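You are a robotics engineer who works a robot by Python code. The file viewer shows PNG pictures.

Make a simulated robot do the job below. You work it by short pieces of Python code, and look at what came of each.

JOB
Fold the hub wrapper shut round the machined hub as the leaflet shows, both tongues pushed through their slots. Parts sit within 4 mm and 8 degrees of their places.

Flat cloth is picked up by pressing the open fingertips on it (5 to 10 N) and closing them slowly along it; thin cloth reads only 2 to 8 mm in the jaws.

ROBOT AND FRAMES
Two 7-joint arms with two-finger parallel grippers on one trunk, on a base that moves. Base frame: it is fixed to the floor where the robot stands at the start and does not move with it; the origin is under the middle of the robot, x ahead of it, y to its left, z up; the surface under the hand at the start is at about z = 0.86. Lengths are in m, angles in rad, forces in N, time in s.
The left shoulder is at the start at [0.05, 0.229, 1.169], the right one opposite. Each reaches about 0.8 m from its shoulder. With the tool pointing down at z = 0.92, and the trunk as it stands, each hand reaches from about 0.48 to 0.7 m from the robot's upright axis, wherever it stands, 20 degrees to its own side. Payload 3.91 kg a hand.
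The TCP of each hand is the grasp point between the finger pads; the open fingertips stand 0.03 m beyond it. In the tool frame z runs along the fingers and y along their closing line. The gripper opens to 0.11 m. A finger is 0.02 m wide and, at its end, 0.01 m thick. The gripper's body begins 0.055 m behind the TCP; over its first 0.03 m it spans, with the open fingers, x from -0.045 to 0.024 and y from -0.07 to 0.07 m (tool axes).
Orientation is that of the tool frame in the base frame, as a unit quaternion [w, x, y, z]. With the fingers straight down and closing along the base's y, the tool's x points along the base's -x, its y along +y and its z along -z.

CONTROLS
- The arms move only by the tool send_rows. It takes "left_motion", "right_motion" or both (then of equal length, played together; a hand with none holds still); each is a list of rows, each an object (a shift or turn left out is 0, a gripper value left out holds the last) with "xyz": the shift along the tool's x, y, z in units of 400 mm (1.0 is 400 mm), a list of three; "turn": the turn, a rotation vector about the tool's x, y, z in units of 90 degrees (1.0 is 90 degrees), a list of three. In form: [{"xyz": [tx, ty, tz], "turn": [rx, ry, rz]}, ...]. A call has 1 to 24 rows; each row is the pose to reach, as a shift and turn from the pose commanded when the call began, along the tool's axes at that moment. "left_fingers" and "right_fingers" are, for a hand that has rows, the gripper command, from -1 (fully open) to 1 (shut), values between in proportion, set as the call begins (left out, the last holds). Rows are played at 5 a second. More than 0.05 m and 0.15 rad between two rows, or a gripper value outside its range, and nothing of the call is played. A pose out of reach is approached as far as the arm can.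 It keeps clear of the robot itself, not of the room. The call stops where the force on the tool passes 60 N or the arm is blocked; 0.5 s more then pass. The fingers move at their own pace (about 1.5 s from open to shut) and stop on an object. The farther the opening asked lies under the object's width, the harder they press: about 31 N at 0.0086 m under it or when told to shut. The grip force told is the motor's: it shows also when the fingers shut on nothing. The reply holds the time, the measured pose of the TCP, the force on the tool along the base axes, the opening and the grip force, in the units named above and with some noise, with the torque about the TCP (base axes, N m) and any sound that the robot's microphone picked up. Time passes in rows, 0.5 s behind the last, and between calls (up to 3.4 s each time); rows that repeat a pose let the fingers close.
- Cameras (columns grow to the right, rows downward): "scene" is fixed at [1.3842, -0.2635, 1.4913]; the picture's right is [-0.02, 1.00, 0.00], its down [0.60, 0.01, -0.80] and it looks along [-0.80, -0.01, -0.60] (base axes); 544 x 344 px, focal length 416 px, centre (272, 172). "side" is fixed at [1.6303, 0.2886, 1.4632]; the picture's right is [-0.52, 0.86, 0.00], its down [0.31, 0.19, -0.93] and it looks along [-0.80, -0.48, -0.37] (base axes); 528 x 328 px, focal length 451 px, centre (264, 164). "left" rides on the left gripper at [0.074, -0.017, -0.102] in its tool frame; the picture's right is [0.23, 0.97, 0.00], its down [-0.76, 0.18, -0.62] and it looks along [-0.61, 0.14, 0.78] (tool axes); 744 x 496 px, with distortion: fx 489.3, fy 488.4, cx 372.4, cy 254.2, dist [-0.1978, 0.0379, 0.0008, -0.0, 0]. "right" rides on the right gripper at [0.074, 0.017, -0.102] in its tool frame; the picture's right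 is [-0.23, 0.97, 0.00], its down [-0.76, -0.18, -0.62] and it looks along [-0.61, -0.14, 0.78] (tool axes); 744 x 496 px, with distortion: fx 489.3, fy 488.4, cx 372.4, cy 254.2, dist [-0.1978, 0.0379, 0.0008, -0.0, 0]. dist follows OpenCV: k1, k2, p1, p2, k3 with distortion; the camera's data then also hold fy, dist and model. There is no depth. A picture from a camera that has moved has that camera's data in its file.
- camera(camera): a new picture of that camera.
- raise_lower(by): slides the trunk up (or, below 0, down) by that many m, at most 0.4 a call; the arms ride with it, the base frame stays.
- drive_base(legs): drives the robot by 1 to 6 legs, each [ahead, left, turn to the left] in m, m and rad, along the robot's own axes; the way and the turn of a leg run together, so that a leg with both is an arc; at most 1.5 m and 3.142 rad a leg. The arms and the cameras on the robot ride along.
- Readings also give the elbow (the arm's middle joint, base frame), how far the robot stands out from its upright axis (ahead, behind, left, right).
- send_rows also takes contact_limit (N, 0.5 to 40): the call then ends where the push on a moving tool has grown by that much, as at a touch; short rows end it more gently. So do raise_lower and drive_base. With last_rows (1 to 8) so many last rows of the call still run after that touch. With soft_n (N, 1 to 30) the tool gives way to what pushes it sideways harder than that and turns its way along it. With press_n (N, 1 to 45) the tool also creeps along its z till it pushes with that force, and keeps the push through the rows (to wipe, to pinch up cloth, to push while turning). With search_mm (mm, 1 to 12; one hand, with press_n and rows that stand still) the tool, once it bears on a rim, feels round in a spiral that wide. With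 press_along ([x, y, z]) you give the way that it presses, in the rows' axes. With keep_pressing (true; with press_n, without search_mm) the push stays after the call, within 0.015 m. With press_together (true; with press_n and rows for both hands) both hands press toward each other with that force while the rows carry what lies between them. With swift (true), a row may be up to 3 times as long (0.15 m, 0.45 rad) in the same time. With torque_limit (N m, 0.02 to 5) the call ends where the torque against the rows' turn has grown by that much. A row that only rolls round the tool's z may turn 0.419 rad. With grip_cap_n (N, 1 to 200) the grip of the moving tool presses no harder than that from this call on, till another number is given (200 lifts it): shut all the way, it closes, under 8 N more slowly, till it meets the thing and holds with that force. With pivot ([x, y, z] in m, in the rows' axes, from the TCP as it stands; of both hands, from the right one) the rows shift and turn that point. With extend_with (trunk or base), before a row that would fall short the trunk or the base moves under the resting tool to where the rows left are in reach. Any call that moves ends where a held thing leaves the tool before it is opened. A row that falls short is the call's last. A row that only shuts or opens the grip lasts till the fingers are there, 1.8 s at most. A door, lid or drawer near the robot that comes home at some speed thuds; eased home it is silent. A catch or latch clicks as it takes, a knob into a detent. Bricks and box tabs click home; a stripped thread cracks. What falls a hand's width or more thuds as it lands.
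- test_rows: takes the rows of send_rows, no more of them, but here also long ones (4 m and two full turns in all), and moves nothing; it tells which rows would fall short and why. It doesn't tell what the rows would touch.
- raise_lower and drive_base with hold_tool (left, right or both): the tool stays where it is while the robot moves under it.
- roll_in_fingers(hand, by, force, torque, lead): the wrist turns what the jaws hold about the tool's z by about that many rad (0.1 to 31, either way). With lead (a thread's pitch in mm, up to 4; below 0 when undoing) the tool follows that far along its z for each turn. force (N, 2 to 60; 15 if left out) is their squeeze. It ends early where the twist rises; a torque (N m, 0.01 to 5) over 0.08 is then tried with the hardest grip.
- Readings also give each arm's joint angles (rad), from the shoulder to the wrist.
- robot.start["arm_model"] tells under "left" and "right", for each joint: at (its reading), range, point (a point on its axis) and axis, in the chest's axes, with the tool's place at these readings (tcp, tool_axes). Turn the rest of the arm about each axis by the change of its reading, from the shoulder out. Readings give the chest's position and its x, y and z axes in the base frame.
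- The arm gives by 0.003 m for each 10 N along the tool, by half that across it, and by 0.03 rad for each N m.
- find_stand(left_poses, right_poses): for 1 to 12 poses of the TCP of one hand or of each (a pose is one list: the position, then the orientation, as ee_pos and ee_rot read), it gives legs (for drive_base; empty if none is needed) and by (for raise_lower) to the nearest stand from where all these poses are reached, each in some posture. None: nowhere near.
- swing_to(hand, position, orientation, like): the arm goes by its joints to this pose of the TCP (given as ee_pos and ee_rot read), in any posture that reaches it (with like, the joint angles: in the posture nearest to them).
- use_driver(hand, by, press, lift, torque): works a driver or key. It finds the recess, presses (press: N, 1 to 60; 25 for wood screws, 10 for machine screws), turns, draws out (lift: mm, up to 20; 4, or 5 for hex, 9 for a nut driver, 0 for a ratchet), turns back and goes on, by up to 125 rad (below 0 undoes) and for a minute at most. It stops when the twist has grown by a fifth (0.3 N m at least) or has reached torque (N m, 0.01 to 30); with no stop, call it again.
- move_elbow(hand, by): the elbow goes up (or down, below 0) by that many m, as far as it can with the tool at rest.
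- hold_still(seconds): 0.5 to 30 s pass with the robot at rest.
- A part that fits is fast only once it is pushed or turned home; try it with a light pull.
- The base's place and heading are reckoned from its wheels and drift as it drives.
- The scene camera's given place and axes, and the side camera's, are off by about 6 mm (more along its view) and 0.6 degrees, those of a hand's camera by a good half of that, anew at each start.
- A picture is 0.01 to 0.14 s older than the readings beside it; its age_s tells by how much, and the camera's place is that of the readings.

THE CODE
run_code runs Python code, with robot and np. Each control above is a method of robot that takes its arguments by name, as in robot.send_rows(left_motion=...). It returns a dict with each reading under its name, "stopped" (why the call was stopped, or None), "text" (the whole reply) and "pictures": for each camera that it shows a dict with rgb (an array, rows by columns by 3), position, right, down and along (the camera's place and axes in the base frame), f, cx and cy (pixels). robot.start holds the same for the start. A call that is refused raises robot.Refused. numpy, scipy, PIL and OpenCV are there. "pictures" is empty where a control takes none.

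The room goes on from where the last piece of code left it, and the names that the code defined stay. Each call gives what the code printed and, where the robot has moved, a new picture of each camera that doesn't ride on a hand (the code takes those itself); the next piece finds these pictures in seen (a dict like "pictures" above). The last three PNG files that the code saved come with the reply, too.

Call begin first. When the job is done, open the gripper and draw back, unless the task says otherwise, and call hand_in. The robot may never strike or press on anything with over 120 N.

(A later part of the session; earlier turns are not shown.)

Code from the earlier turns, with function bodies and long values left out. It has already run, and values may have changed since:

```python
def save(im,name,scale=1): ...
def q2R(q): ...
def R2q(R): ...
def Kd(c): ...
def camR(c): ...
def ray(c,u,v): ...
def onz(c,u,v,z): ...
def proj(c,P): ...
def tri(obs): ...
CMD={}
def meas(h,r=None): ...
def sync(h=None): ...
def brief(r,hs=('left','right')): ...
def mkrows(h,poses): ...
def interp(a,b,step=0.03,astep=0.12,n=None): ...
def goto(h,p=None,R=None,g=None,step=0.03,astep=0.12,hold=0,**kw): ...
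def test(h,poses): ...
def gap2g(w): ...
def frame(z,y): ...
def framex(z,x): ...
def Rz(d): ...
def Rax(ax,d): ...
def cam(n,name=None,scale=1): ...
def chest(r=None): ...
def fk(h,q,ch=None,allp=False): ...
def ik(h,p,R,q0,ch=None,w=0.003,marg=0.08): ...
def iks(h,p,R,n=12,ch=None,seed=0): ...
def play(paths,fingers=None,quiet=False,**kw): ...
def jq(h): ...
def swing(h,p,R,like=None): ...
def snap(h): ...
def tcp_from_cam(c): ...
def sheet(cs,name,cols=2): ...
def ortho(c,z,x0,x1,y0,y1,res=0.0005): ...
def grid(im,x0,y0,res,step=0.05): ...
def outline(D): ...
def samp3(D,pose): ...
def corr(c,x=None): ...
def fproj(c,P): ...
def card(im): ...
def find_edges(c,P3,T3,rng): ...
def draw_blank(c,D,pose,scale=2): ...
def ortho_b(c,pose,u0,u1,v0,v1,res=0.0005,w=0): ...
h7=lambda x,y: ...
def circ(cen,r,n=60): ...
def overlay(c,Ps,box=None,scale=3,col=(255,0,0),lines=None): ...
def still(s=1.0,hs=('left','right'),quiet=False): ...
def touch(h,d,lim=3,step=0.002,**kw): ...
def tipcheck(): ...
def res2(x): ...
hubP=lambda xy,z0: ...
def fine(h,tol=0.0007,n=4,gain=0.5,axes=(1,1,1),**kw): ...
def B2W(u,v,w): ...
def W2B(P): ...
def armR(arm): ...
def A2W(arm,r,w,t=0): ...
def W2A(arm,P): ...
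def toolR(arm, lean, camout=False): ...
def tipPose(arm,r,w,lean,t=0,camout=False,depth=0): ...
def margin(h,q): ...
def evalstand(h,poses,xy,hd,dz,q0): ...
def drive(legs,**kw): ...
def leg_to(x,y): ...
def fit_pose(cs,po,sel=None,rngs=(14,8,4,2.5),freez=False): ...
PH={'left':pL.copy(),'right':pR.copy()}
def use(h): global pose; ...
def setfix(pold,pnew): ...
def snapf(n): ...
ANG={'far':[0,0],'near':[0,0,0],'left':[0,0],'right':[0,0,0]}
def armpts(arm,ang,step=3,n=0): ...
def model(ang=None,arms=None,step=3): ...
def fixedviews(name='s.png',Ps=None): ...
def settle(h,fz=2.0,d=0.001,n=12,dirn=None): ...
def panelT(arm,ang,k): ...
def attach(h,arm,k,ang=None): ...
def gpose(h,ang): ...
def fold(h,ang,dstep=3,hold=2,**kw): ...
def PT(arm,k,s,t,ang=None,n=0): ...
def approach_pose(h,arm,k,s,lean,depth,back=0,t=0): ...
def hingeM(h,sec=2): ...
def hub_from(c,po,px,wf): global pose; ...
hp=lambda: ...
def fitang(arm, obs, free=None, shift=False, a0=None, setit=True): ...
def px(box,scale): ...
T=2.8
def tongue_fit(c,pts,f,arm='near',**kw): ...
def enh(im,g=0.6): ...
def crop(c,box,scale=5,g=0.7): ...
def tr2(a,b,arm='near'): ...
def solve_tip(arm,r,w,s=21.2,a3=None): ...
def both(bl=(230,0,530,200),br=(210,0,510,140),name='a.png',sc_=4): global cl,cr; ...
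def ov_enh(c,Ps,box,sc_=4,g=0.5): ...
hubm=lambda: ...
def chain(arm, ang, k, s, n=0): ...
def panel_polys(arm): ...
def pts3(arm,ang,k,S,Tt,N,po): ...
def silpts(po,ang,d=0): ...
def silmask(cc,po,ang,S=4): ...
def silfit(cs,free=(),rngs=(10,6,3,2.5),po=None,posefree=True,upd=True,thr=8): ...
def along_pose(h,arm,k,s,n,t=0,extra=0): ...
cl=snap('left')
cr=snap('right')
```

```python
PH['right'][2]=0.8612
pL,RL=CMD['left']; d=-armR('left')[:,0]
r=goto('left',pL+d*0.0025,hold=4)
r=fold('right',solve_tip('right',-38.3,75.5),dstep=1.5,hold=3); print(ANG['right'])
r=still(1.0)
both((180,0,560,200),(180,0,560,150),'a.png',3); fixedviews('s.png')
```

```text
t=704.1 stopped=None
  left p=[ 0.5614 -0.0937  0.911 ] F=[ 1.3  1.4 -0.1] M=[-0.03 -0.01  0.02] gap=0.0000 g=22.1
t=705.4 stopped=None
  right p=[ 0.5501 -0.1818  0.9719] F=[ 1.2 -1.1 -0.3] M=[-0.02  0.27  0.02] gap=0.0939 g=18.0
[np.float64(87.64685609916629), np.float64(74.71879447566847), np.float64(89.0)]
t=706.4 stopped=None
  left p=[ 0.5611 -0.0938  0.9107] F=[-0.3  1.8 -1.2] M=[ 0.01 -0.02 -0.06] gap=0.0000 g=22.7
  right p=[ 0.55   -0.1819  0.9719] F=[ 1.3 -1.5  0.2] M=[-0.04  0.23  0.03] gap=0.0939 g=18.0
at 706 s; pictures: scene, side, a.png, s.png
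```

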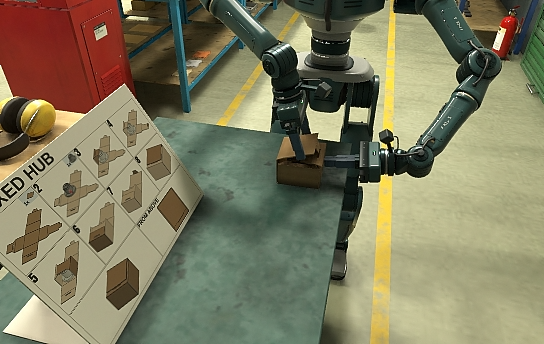

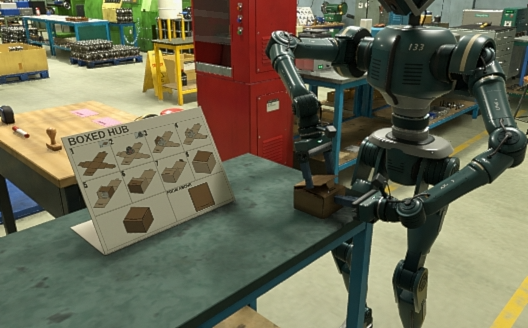

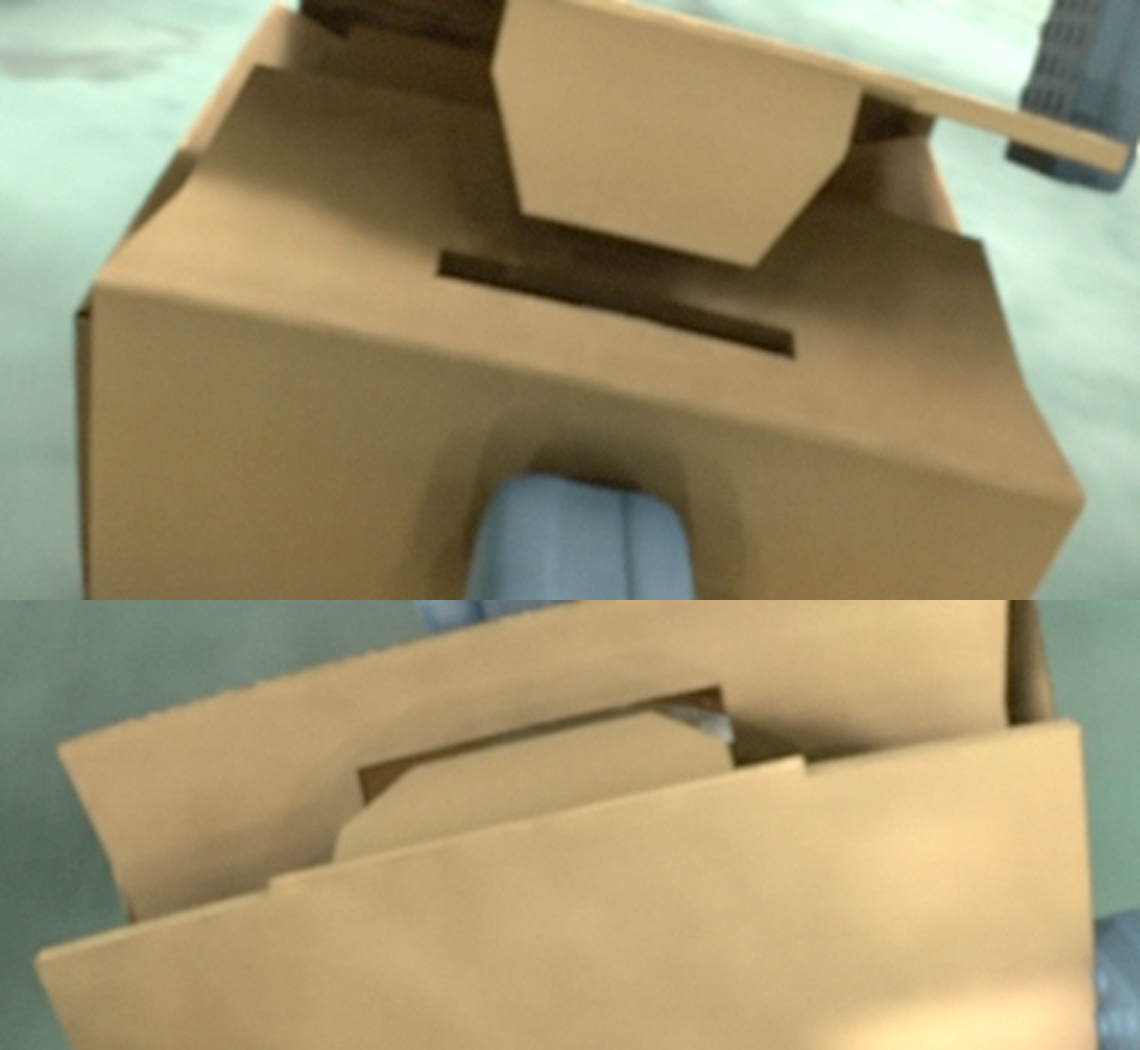

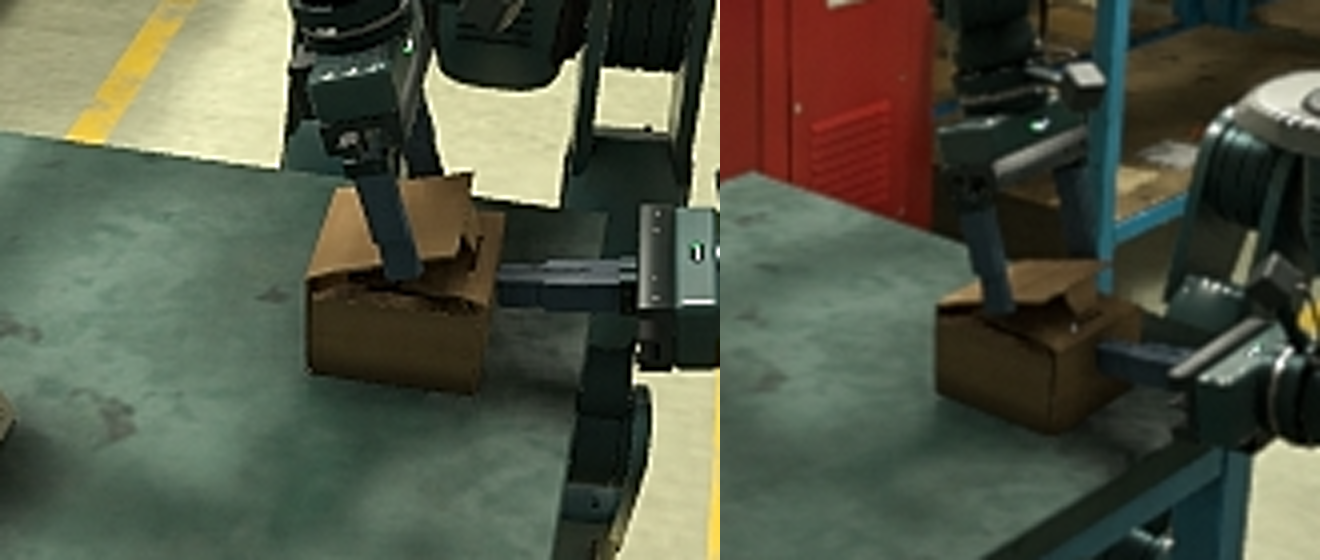

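```python
CL,CR=cl,cr; use('right')
for nm,a,b in [('tip far',(523,213),(650,112)),('tip near',(752,267),(415,167)),('slot in far',(442,251),(732,138)),('slot out far',(437,275),(721,85)),('slot out near',(796,358),(358,169))]:
    P,e=tr2(a,b,'right'); print(nm,np.round(P,1),e)
```

```text
tip far [-43.8  13.2  74.9] [array([-8.6, -1.9]), array([-8.1,  1.6])]
tip near [-44.  -10.3  75. ] [array([-4.7, -0.7]), array([-4.4,  0.5])]
slot in far [-39.7  20.6  67.2] [array([-9.7, -2.4]), array([-9.2,  2. ])]
slot out far [-45.4  20.5  67.5] [array([-10.2,  -2.5]), array([-9.4,  2.1])]
slot out near [-45.7 -17.4  67.5] [array([-3.6, -0.4]), array([-3.3,  0.3])]
at 706 s; pictures: none, as the robot has not moved
```

```python
for (rr,ww,ss) in [(-38.3,71,21.2),(-38.3,67,21.2),(-38.3,67,18.5)]:
    a=solve_tip('right',rr,ww,ss); r=fold('right',a,dstep=1.0,hold=3); print(np.round(a,1),r['left_force'])
r=still(1.0)
both((180,0,560,200),(180,0,560,150),'a.png',3)
```

```text
t=707.7 stopped=None
  right p=[ 0.5502 -0.1796  0.9689] F=[ 0.7 -1.7 -1.9] M=[ 0.    0.17 -0.01] gap=0.0939 g=18.1
[87.4 77.7 89. ] [0.4, 1.1, -0.6]
t=709.0 stopped=None
  right p=[ 0.5496 -0.1802  0.9674] F=[ 0.4 -1.4 -0.9] M=[ 0.    0.1  -0.01] gap=0.0939 g=18.3
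[87.4 80.2 89. ] [-0.2, 1.5, -1.1]
t=710.1 stopped=None
  right p=[ 0.5505 -0.1774  0.9652] F=[ 0.5 -2.  -1.1] M=[-0.02  0.08  0.04] gap=0.0939 g=18.0
[87.9 81.3 89. ] [0.5, 1.0, -1.0]
t=711.1 stopped=None
  left p=[ 0.5611 -0.0937  0.9108] F=[-0.5  1.8 -0.2] M=[ 0.   -0.04 -0.04] gap=0.0000 g=22.8
  right p=[ 0.5505 -0.1774  0.9652] F=[ 0.5 -0.8  0.1] M=[-0.03  0.11  0.02] gap=0.0939 g=18.3
at 711 s; pictures: scene, side, a.png
```

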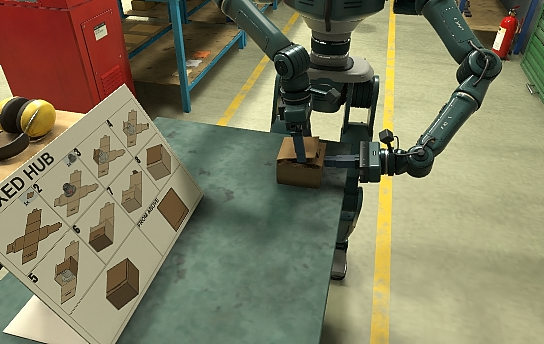

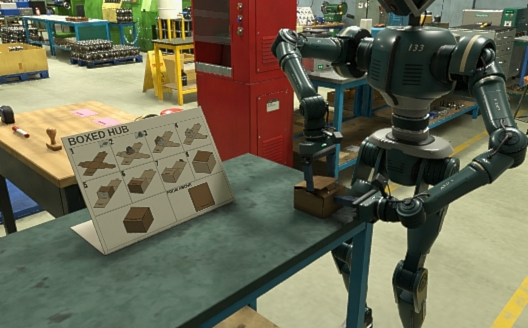

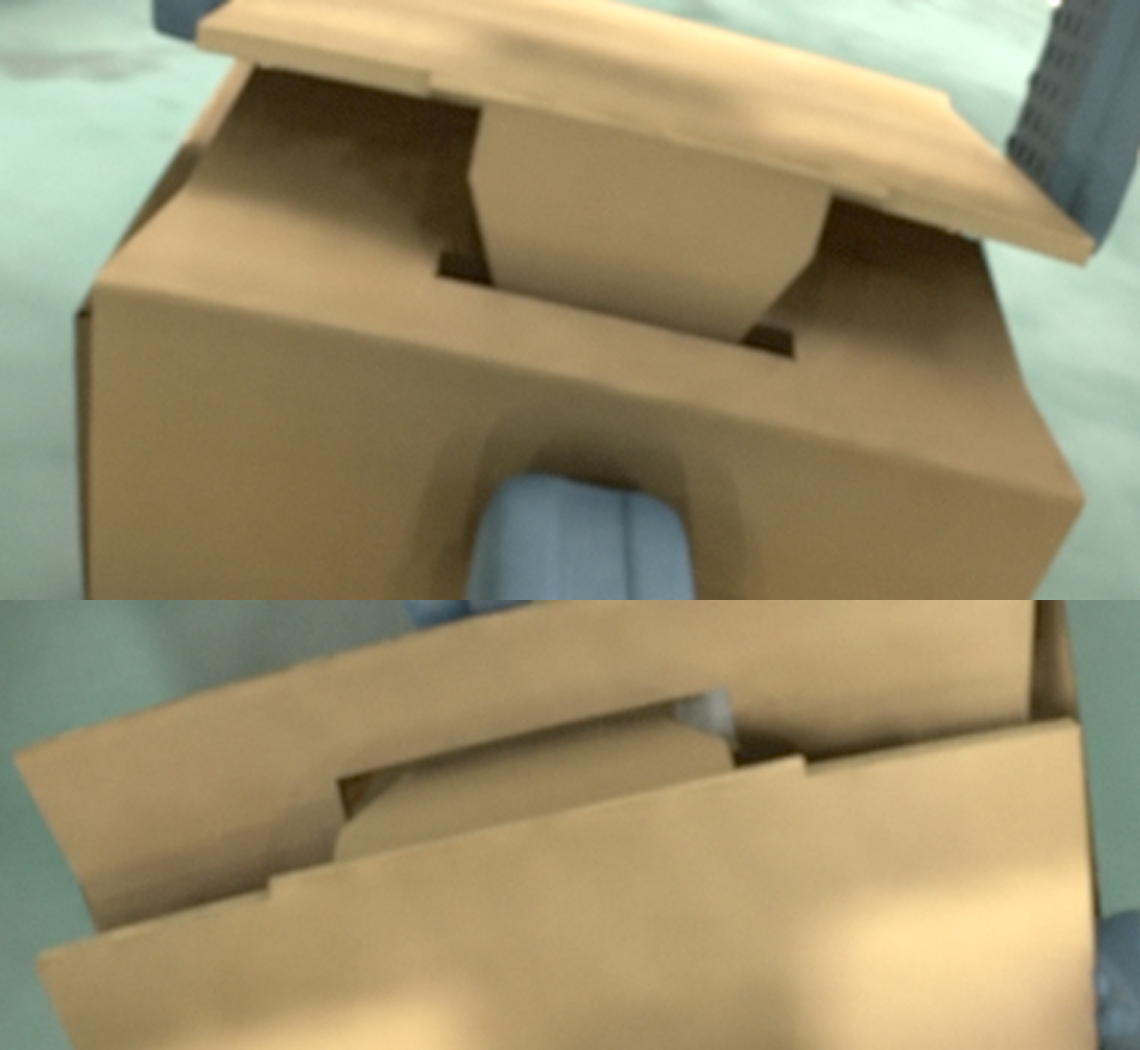

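```python
for (rr,ww,ss) in [(-38.3,67,15.5),(-38.3,67,13),(-38.3,67,11.5)]:
    a=solve_tip('right',rr,ww,ss); r=fold('right',a,dstep=1.0,hold=3); print(np.round(a,1),r['left_force'],np.round(chain('right',a,1,68,3),1))
    if r['right_force'][2]>3: break
r=still(1.0)
both((180,0,560,200),(180,0,560,150),'a.png',3); fixedviews('s.png')
```

```text
t=712.2 stopped=None
  right p=[ 0.5506 -0.1748  0.9635] F=[ 1.1 -0.8 -0.6] M=[-0.01  0.12  0.  ] gap=0.0939 g=17.6
[88.4 82.6 89. ] [-0.1, 1.4, 1.0] [-14.   74.4]
t=713.3 stopped=None
  right p=[ 0.5515 -0.1733  0.963 ] F=[ 1.6 -0.6 -0.1] M=[ 0.01  0.11 -0.02] gap=0.0939 g=18.0
[88.8 83.8 89. ] [0.9, 1.7, 0.5] [-14.6  72.6]
t=714.2 stopped=None
  right p=[ 0.5508 -0.1734  0.9608] F=[ 0.4 -1.8 -0.2] M=[-0.02  0.12 -0.01] gap=0.0939 g=18.5
[89.  84.5 89. ] [0.7, 1.8, -0.2] [-14.8  71.5]
t=715.2 stopped=None
  left p=[ 0.5611 -0.0937  0.9108] F=[1.1 1.2 0.5] M=[-0.03  0.    0.  ] gap=0.0000 g=22.2
  right p=[ 0.5508 -0.1734  0.9608] F=[ 0.6 -1.8  0.3] M=[-0.03  0.13 -0.02] gap=0.0939 g=18.2
at 715 s; pictures: scene, side, a.png, s.png
```

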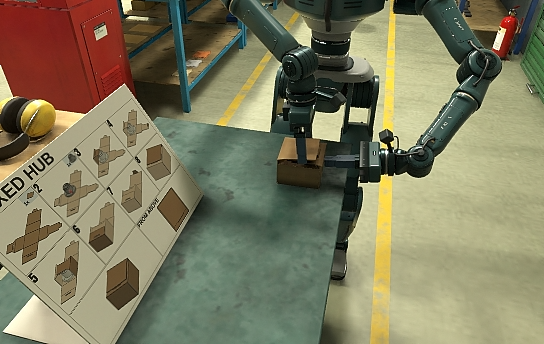

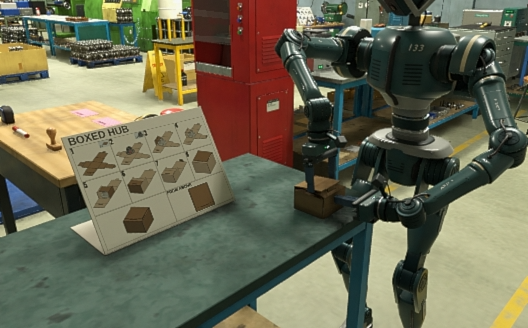

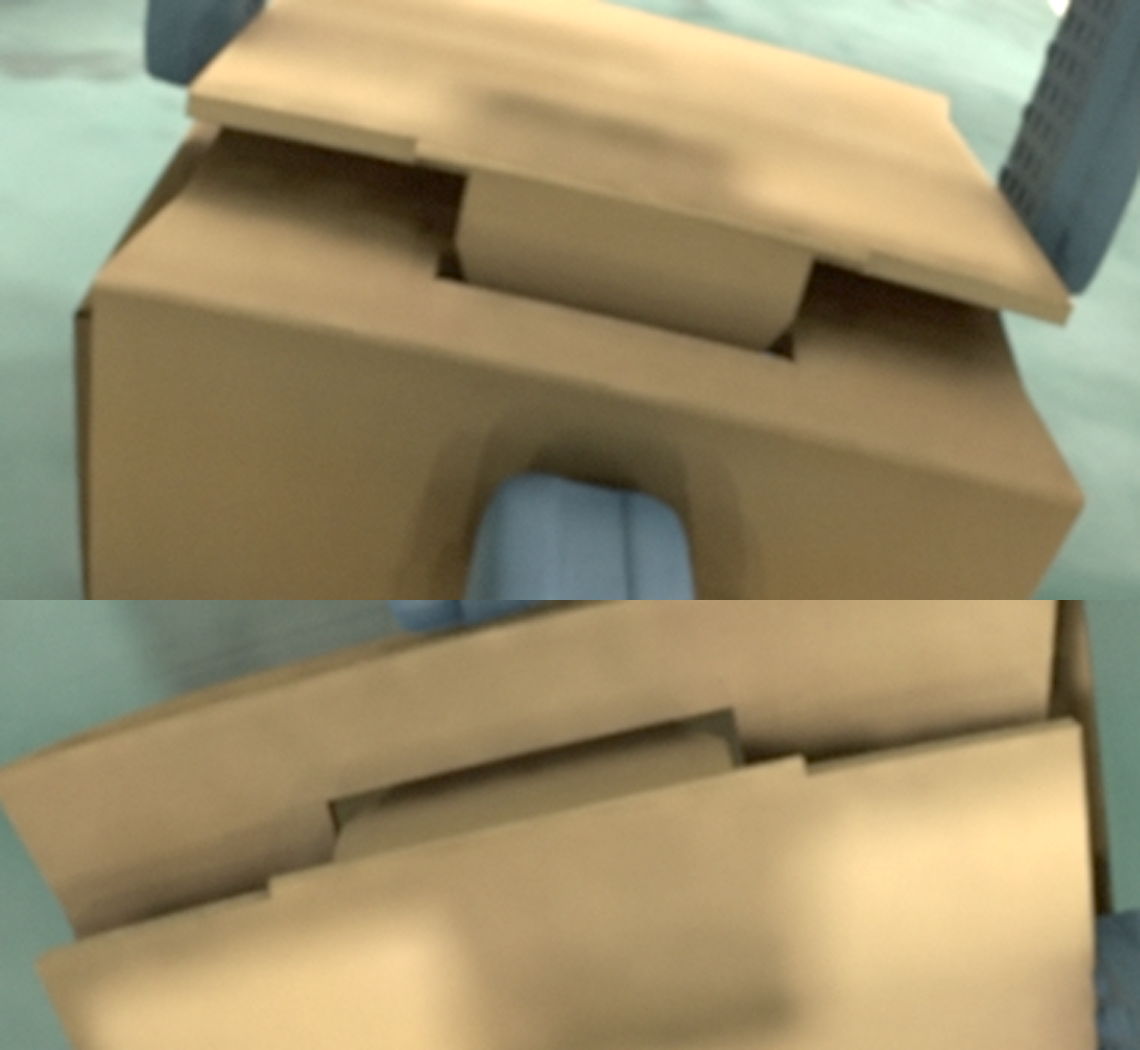

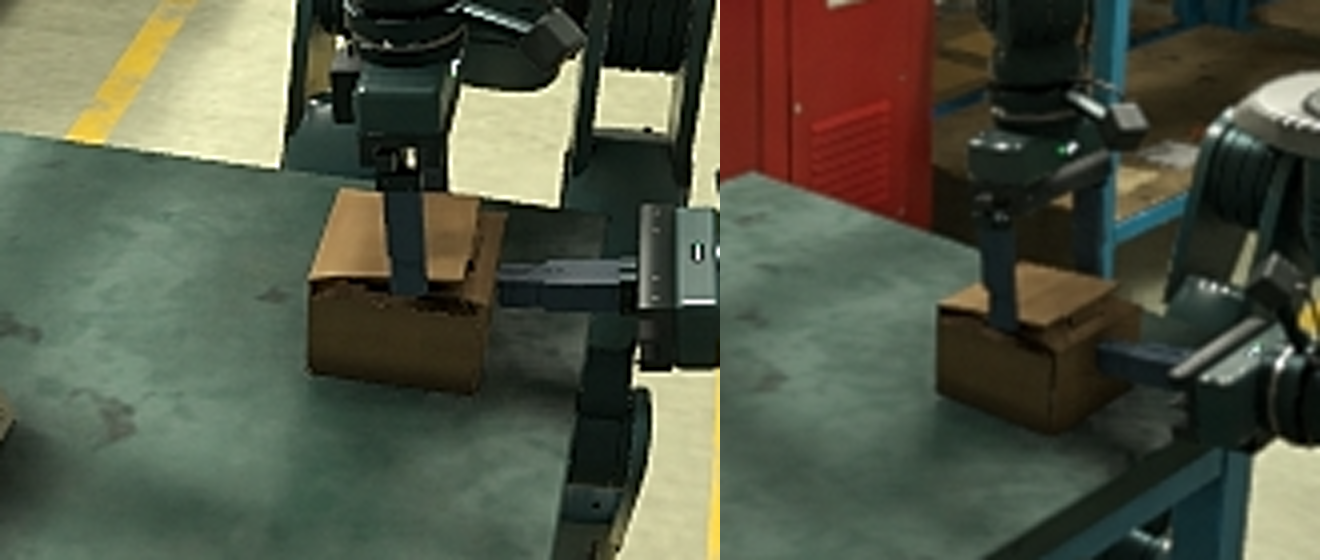

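```python
for (rr,ww,ss) in [(-38.3,67,10.2),(-38.3,67,9)]:
    a=solve_tip('right',rr,ww,ss); r=fold('right',a,dstep=1.0,hold=3); print(np.round(a,1),r['left_force'],np.round(chain('right',a,1,68,3),1))
    if r['right_force'][2]>3: break
cl0=snap('left')
r=goto('right',g=-1,hold=6)
r=still(1.0)
cl=snap('left'); save(np.vstack([crop(cl0,(180,0,560,170),3),crop(cl,(180,0,560,170),3)]),'a.png'); fixedviews('s.png')
```

```text
t=716.1 stopped=None
  right p=[ 0.5504 -0.1735  0.9609] F=[ 0.3 -0.7  0. ] M=[ 0.04  0.11 -0.01] gap=0.0939 g=17.8
[89.1 85.2 89. ] [-0.4, 1.9, -0.8] [-15.1  70.5]
t=717.0 stopped=None
  right p=[ 0.5504 -0.1727  0.9599] F=[-0.8  0.1 -0.5] M=[ 0.02  0.04 -0.01] gap=0.0939 g=17.8
[89.3 85.8 89. ] [0.8, 0.8, -0.6] [-15.2  69.6]
t=718.8 stopped=None
  right p=[ 0.551  -0.1725  0.9601] F=[ 0.4  0.4 -0.2] M=[ 0.02  0.   -0.05] gap=0.1098 g=0.1
t=719.8 stopped=None
  left p=[ 0.561  -0.0939  0.9109] F=[-0.3  1.1  0.3] M=[-0.01  0.02  0.02] gap=0.0000 g=22.4
  right p=[ 0.551  -0.1724  0.9601] F=[0.1 0.6 0. ] M=[-0.01  0.    0.02] gap=0.1098 g=0.1
at 720 s; pictures: scene, side, a.png, s.png
```

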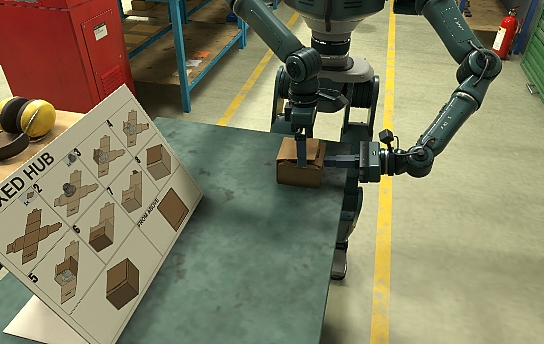

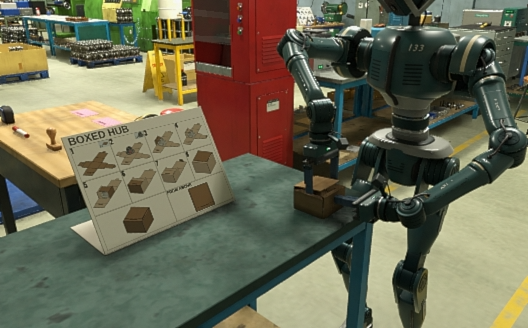

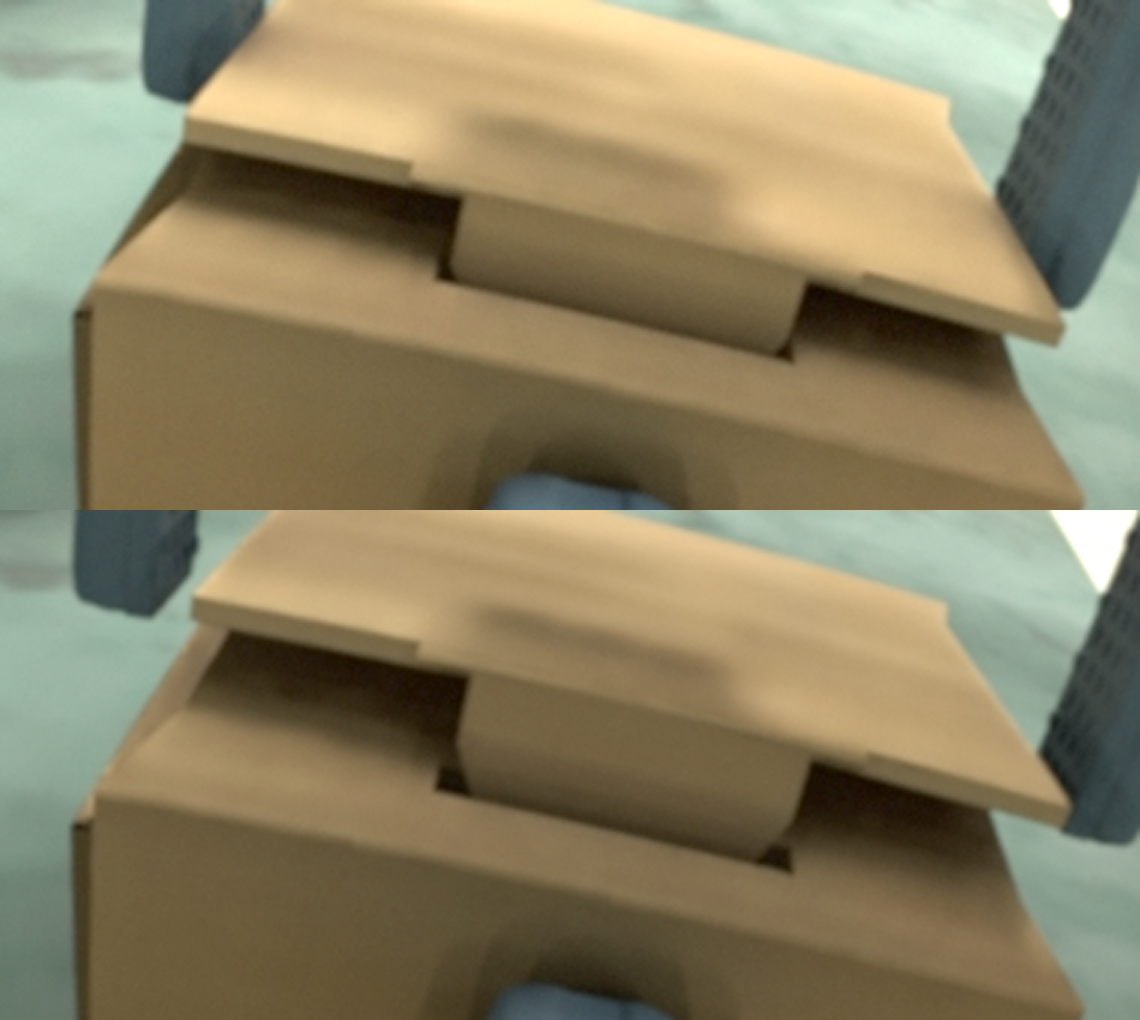

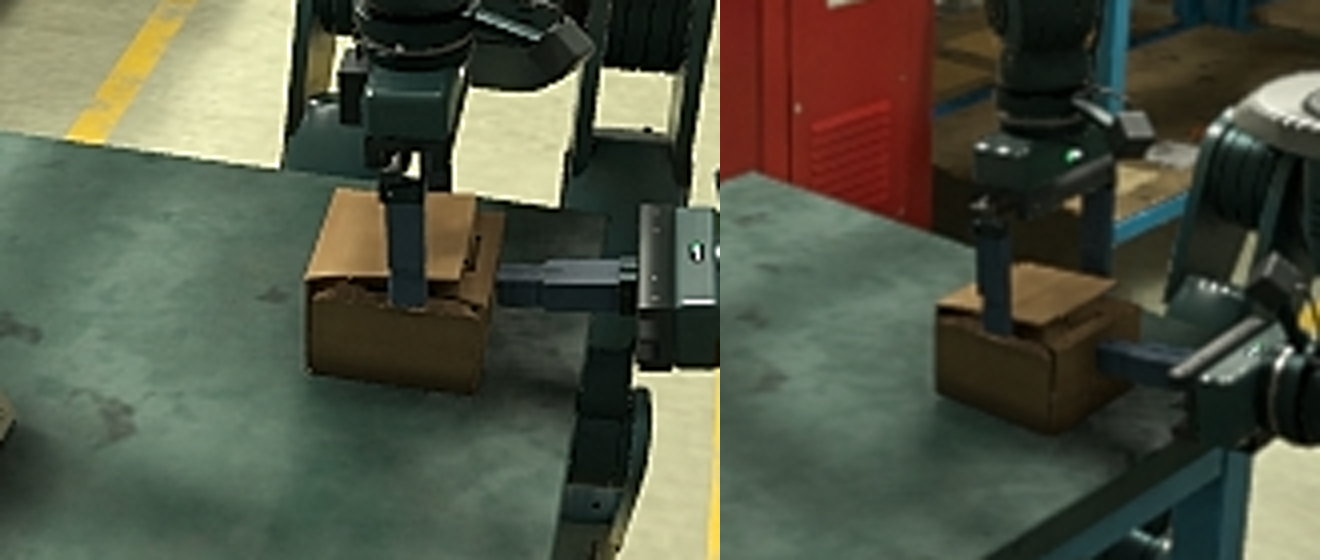

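```python
p,R=CMD['right']
r=goto('right',p+[0,0,0.028],step=0.01,hold=1)
use('right')
r=goto('right',*tipPose('right',-27,95,-3,t=0.5),g=1,step=0.01,hold=8,grip_cap_n=200)
r=goto('right',*tipPose('right',-27,86,-3,t=0.5),step=0.005,hold=2)
r=still(1.0)
both((180,0,560,200),(180,0,560,200),'a.png',3); fixedviews('s.png')
```

```text
t=720.8 stopped=None
  right p=[ 0.5501 -0.1713  0.9879] F=[0. 0. 0.] M=[-0.02  0.02 -0.02] gap=0.1098 g=0.0
t=723.0 stopped=None
  right p=[ 0.5546 -0.1499  0.9862] F=[ 0.1 -0.2 -0.1] M=[-0.01  0.01 -0.01] gap=0.0003 g=22.4
t=723.9 stopped=None
  right p=[ 0.5539 -0.1495  0.976 ] F=[ 0.8  0.1 -0.1] M=[-0.02  0.01  0.  ] gap=0.0003 g=22.5
t=724.9 stopped=None
  left p=[ 0.561  -0.0941  0.9109] F=[ 0.  -0.2  1.4] M=[ 0.02 -0.01 -0.01] gap=0.0000 g=22.1
  right p=[ 0.554  -0.1496  0.9763] F=[0.4 0.  0.2] M=[-0.03  0.    0.  ] gap=0.0003 g=22.0
at 725 s; pictures: scene, side, a.png, s.png
```

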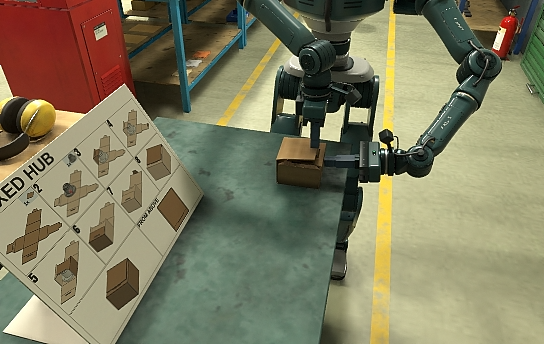

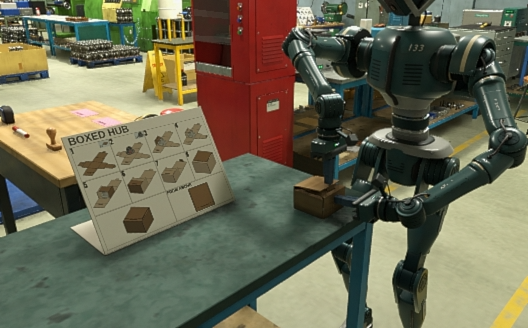

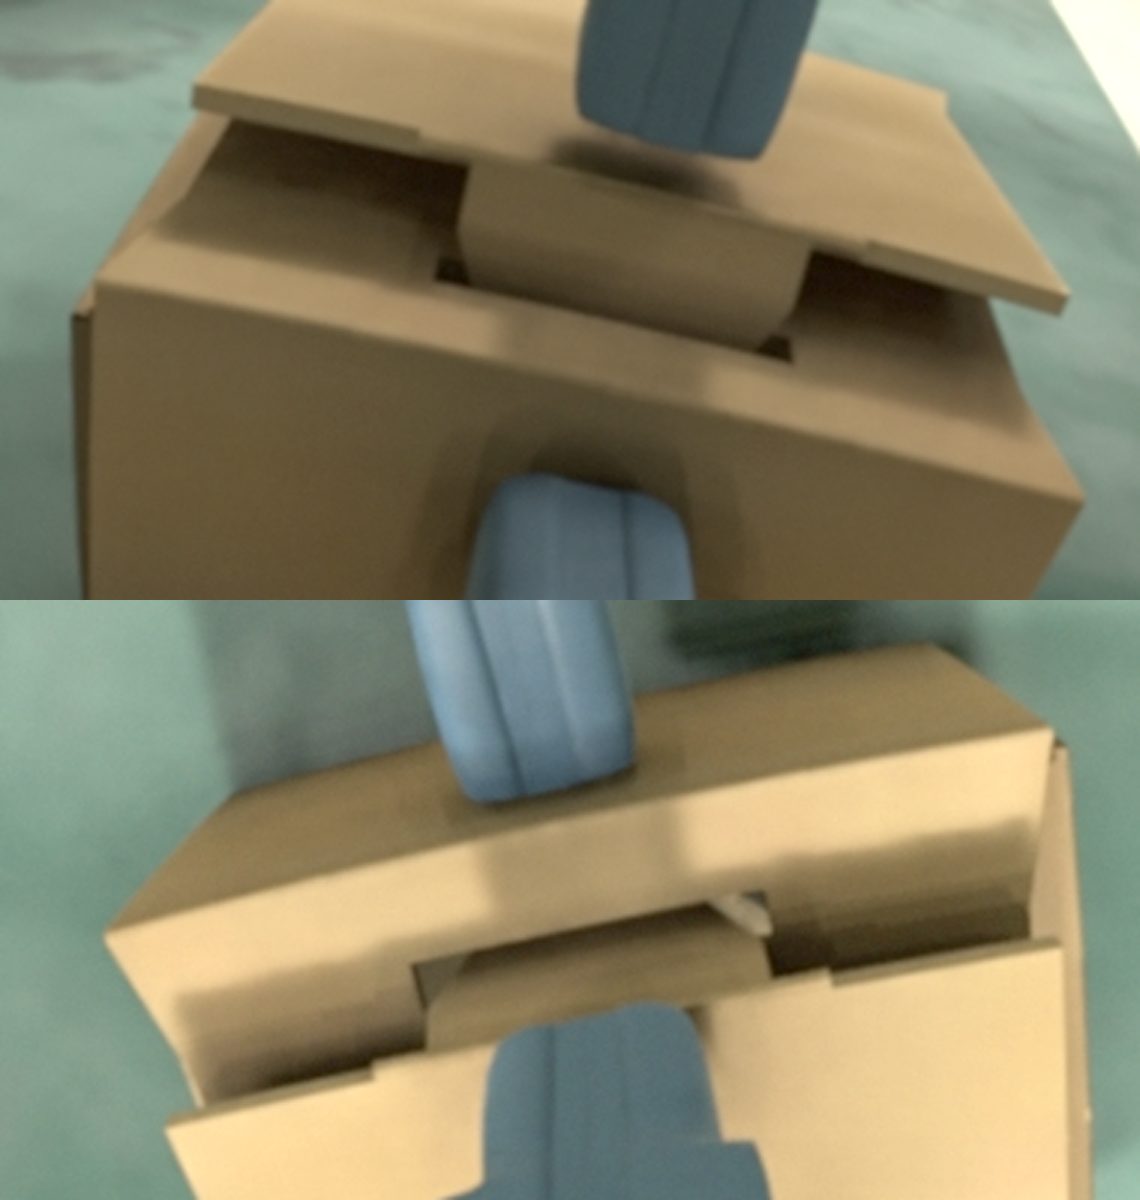

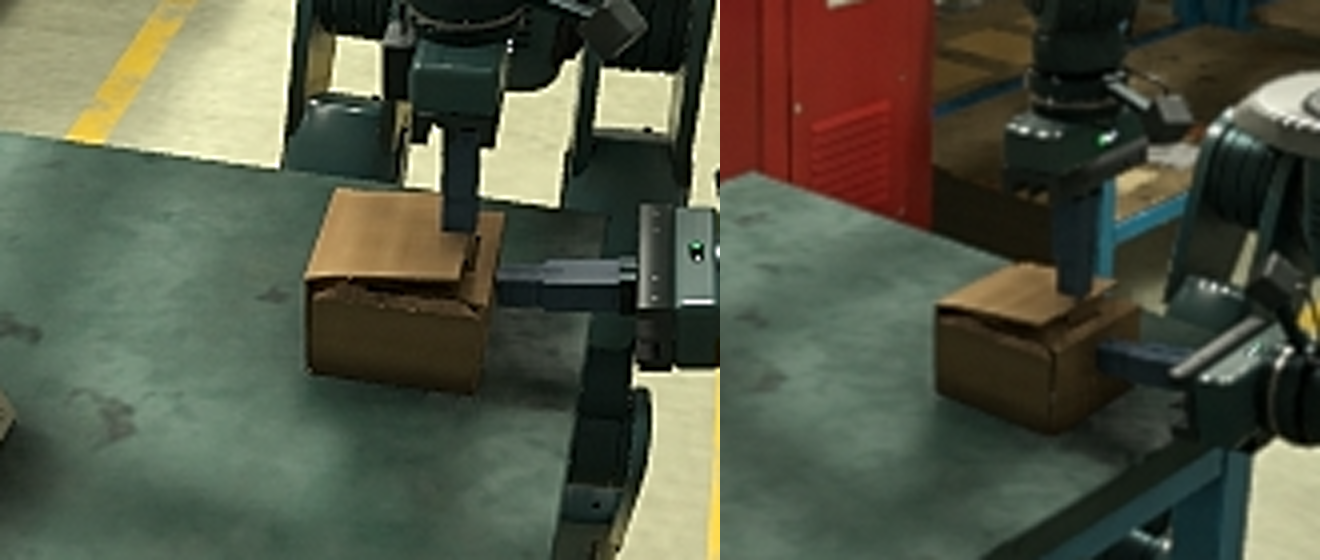

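```python
use('right')
ims=[]
for w_ in (83,81,79,77.5,76,75,74,73,72,71,70):
    r=goto('right',*tipPose('right',-27-(83-w_)*0.08,w_,-3,t=0.5),step=0.003,hold=3,quiet=True)
    p,R=meas('right'); print(w_,np.round(W2A('right',p+R[:,2]*0.03),1),r['right_force'],r['left_force'])
    if r['right_force'][2]>6: break
both((180,0,560,200),(180,0,560,200),'a.png',3); fixedviews('s.png')
```

```text
83 [-27.7   1.   82.5] [0.4, 0.4, -0.3] [0.6, 0.2, -0.7]
81 [-28.1   0.5  81.8] [0.2, -0.4, -0.6] [0.4, 0.3, -0.5]
79 [-28.3  -0.   80. ] [1.0, -0.2, 0.9] [-0.5, -0.6, 0.7]
77.5 [-27.5   0.3  78.2] [0.4, -0.2, 1.5] [-0.3, -0.5, -0.6]
76 [-28.5   1.1  76.2] [0.9, 0.2, 1.6] [0.4, -0.2, -0.6]
75 [-28.7   1.1  75.4] [-0.3, -0.2, 1.1] [1.0, -0.2, 0.3]
  TXT: heard: click
74 [-28.8   1.   74.9] [0.5, 0.5, 1.3] [1.2, 0.7, 1.7]
73 [-29.4   0.1  74.5] [0.4, 1.2, 2.9] [-0.1, 0.8, -0.3]
72 [-30.8   1.   73.4] [-0.2, 1.7, 2.6] [-0.5, 0.9, -0.7]
71 [-29.1   0.   72.3] [0.7, 2.1, 3.1] [0.1, 1.2, 0.3]
70 [-29.4   0.1  71.8] [0.7, 1.7, 4.5] [0.4, 1.0, 0.1]
at 735 s; pictures: scene, side, a.png, s.png
```

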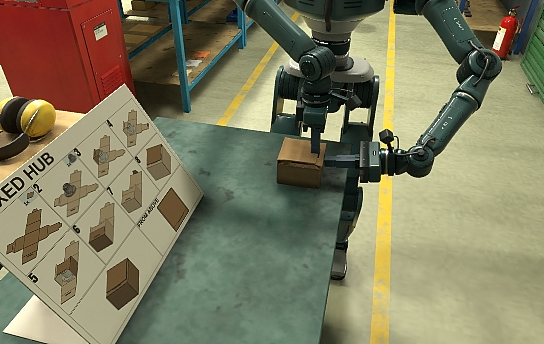

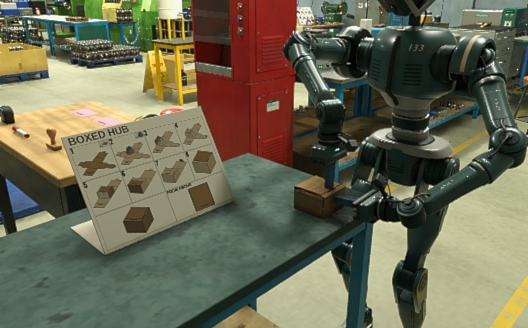

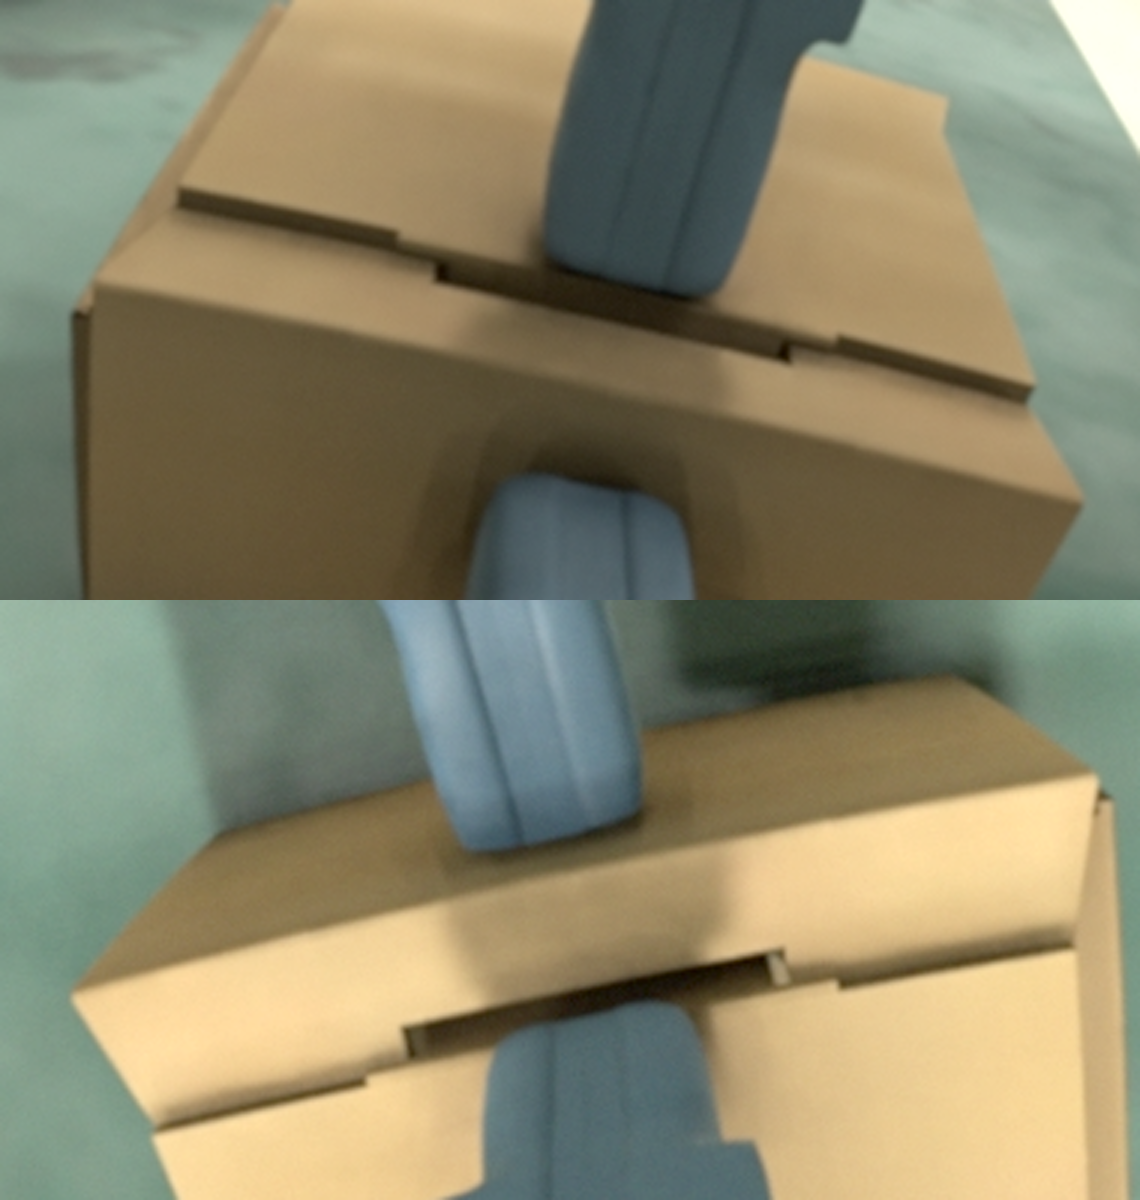

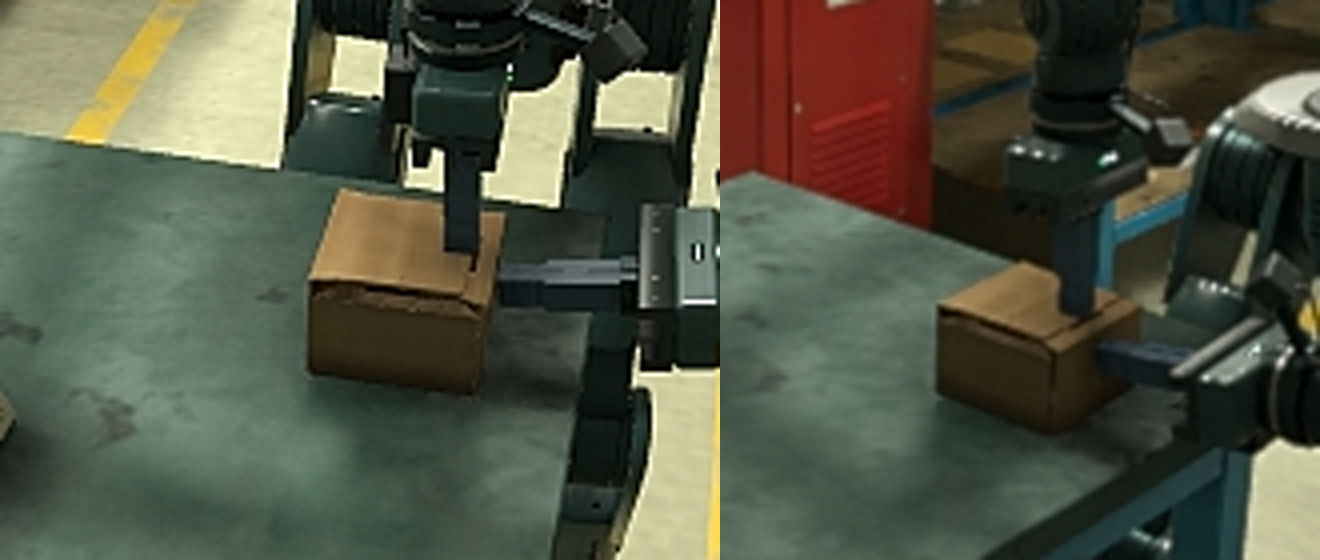

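```python
clA=cl
use('right')
r=goto('right',*tipPose('right',-28,80,-3,t=0.5),step=0.002,hold=2)
r=goto('right',*tipPose('right',-28,110,-3,t=0.5),step=0.01,hold=2)
clB=snap('left')
pL,RL=CMD['left']; use('left'); d=-armR('left')[:,0]
r=goto('left',pL-d*0.02,step=0.003,hold=2)
r=still(2.0)
cl=snap('left'); cr=snap('right')
save(np.vstack([crop(clB,(180,0,560,170),3),crop(cl,(180,0,560,200),3)]),'a.png'); save(crop(cr,(150,0,600,300),3),'b.png'); fixedviews('s.png')
```

```text
t=736.7 stopped=None
  right p=[ 0.5534 -0.1487  0.9696] F=[-0.2 -0.5 -0.6] M=[-0.02  0.01  0.01] gap=0.0003 g=22.0
t=738.0 stopped=None
  right p=[ 0.5539 -0.15    1.0016] F=[ 0.1  0.  -0.1] M=[-0.01  0.    0.01] gap=0.0003 g=22.5
t=739.9 stopped=None
  left p=[ 0.5644 -0.0741  0.9111] F=[-0.4  1.   0.5] M=[ 0.   -0.01 -0.03] gap=0.0000 g=23.0
t=741.9 stopped=None
  left p=[ 0.5643 -0.0743  0.9111] F=[-0.2 -1.1  0.1] M=[-0.05 -0.02  0.  ] gap=0.0000 g=22.7
  right p=[ 0.5539 -0.15    1.0014] F=[ 0.4  0.7 -0.1] M=[ 0.01 -0.02  0.02] gap=0.0003 g=22.2
at 742 s; pictures: scene, side, a.png, b.png, s.png
```

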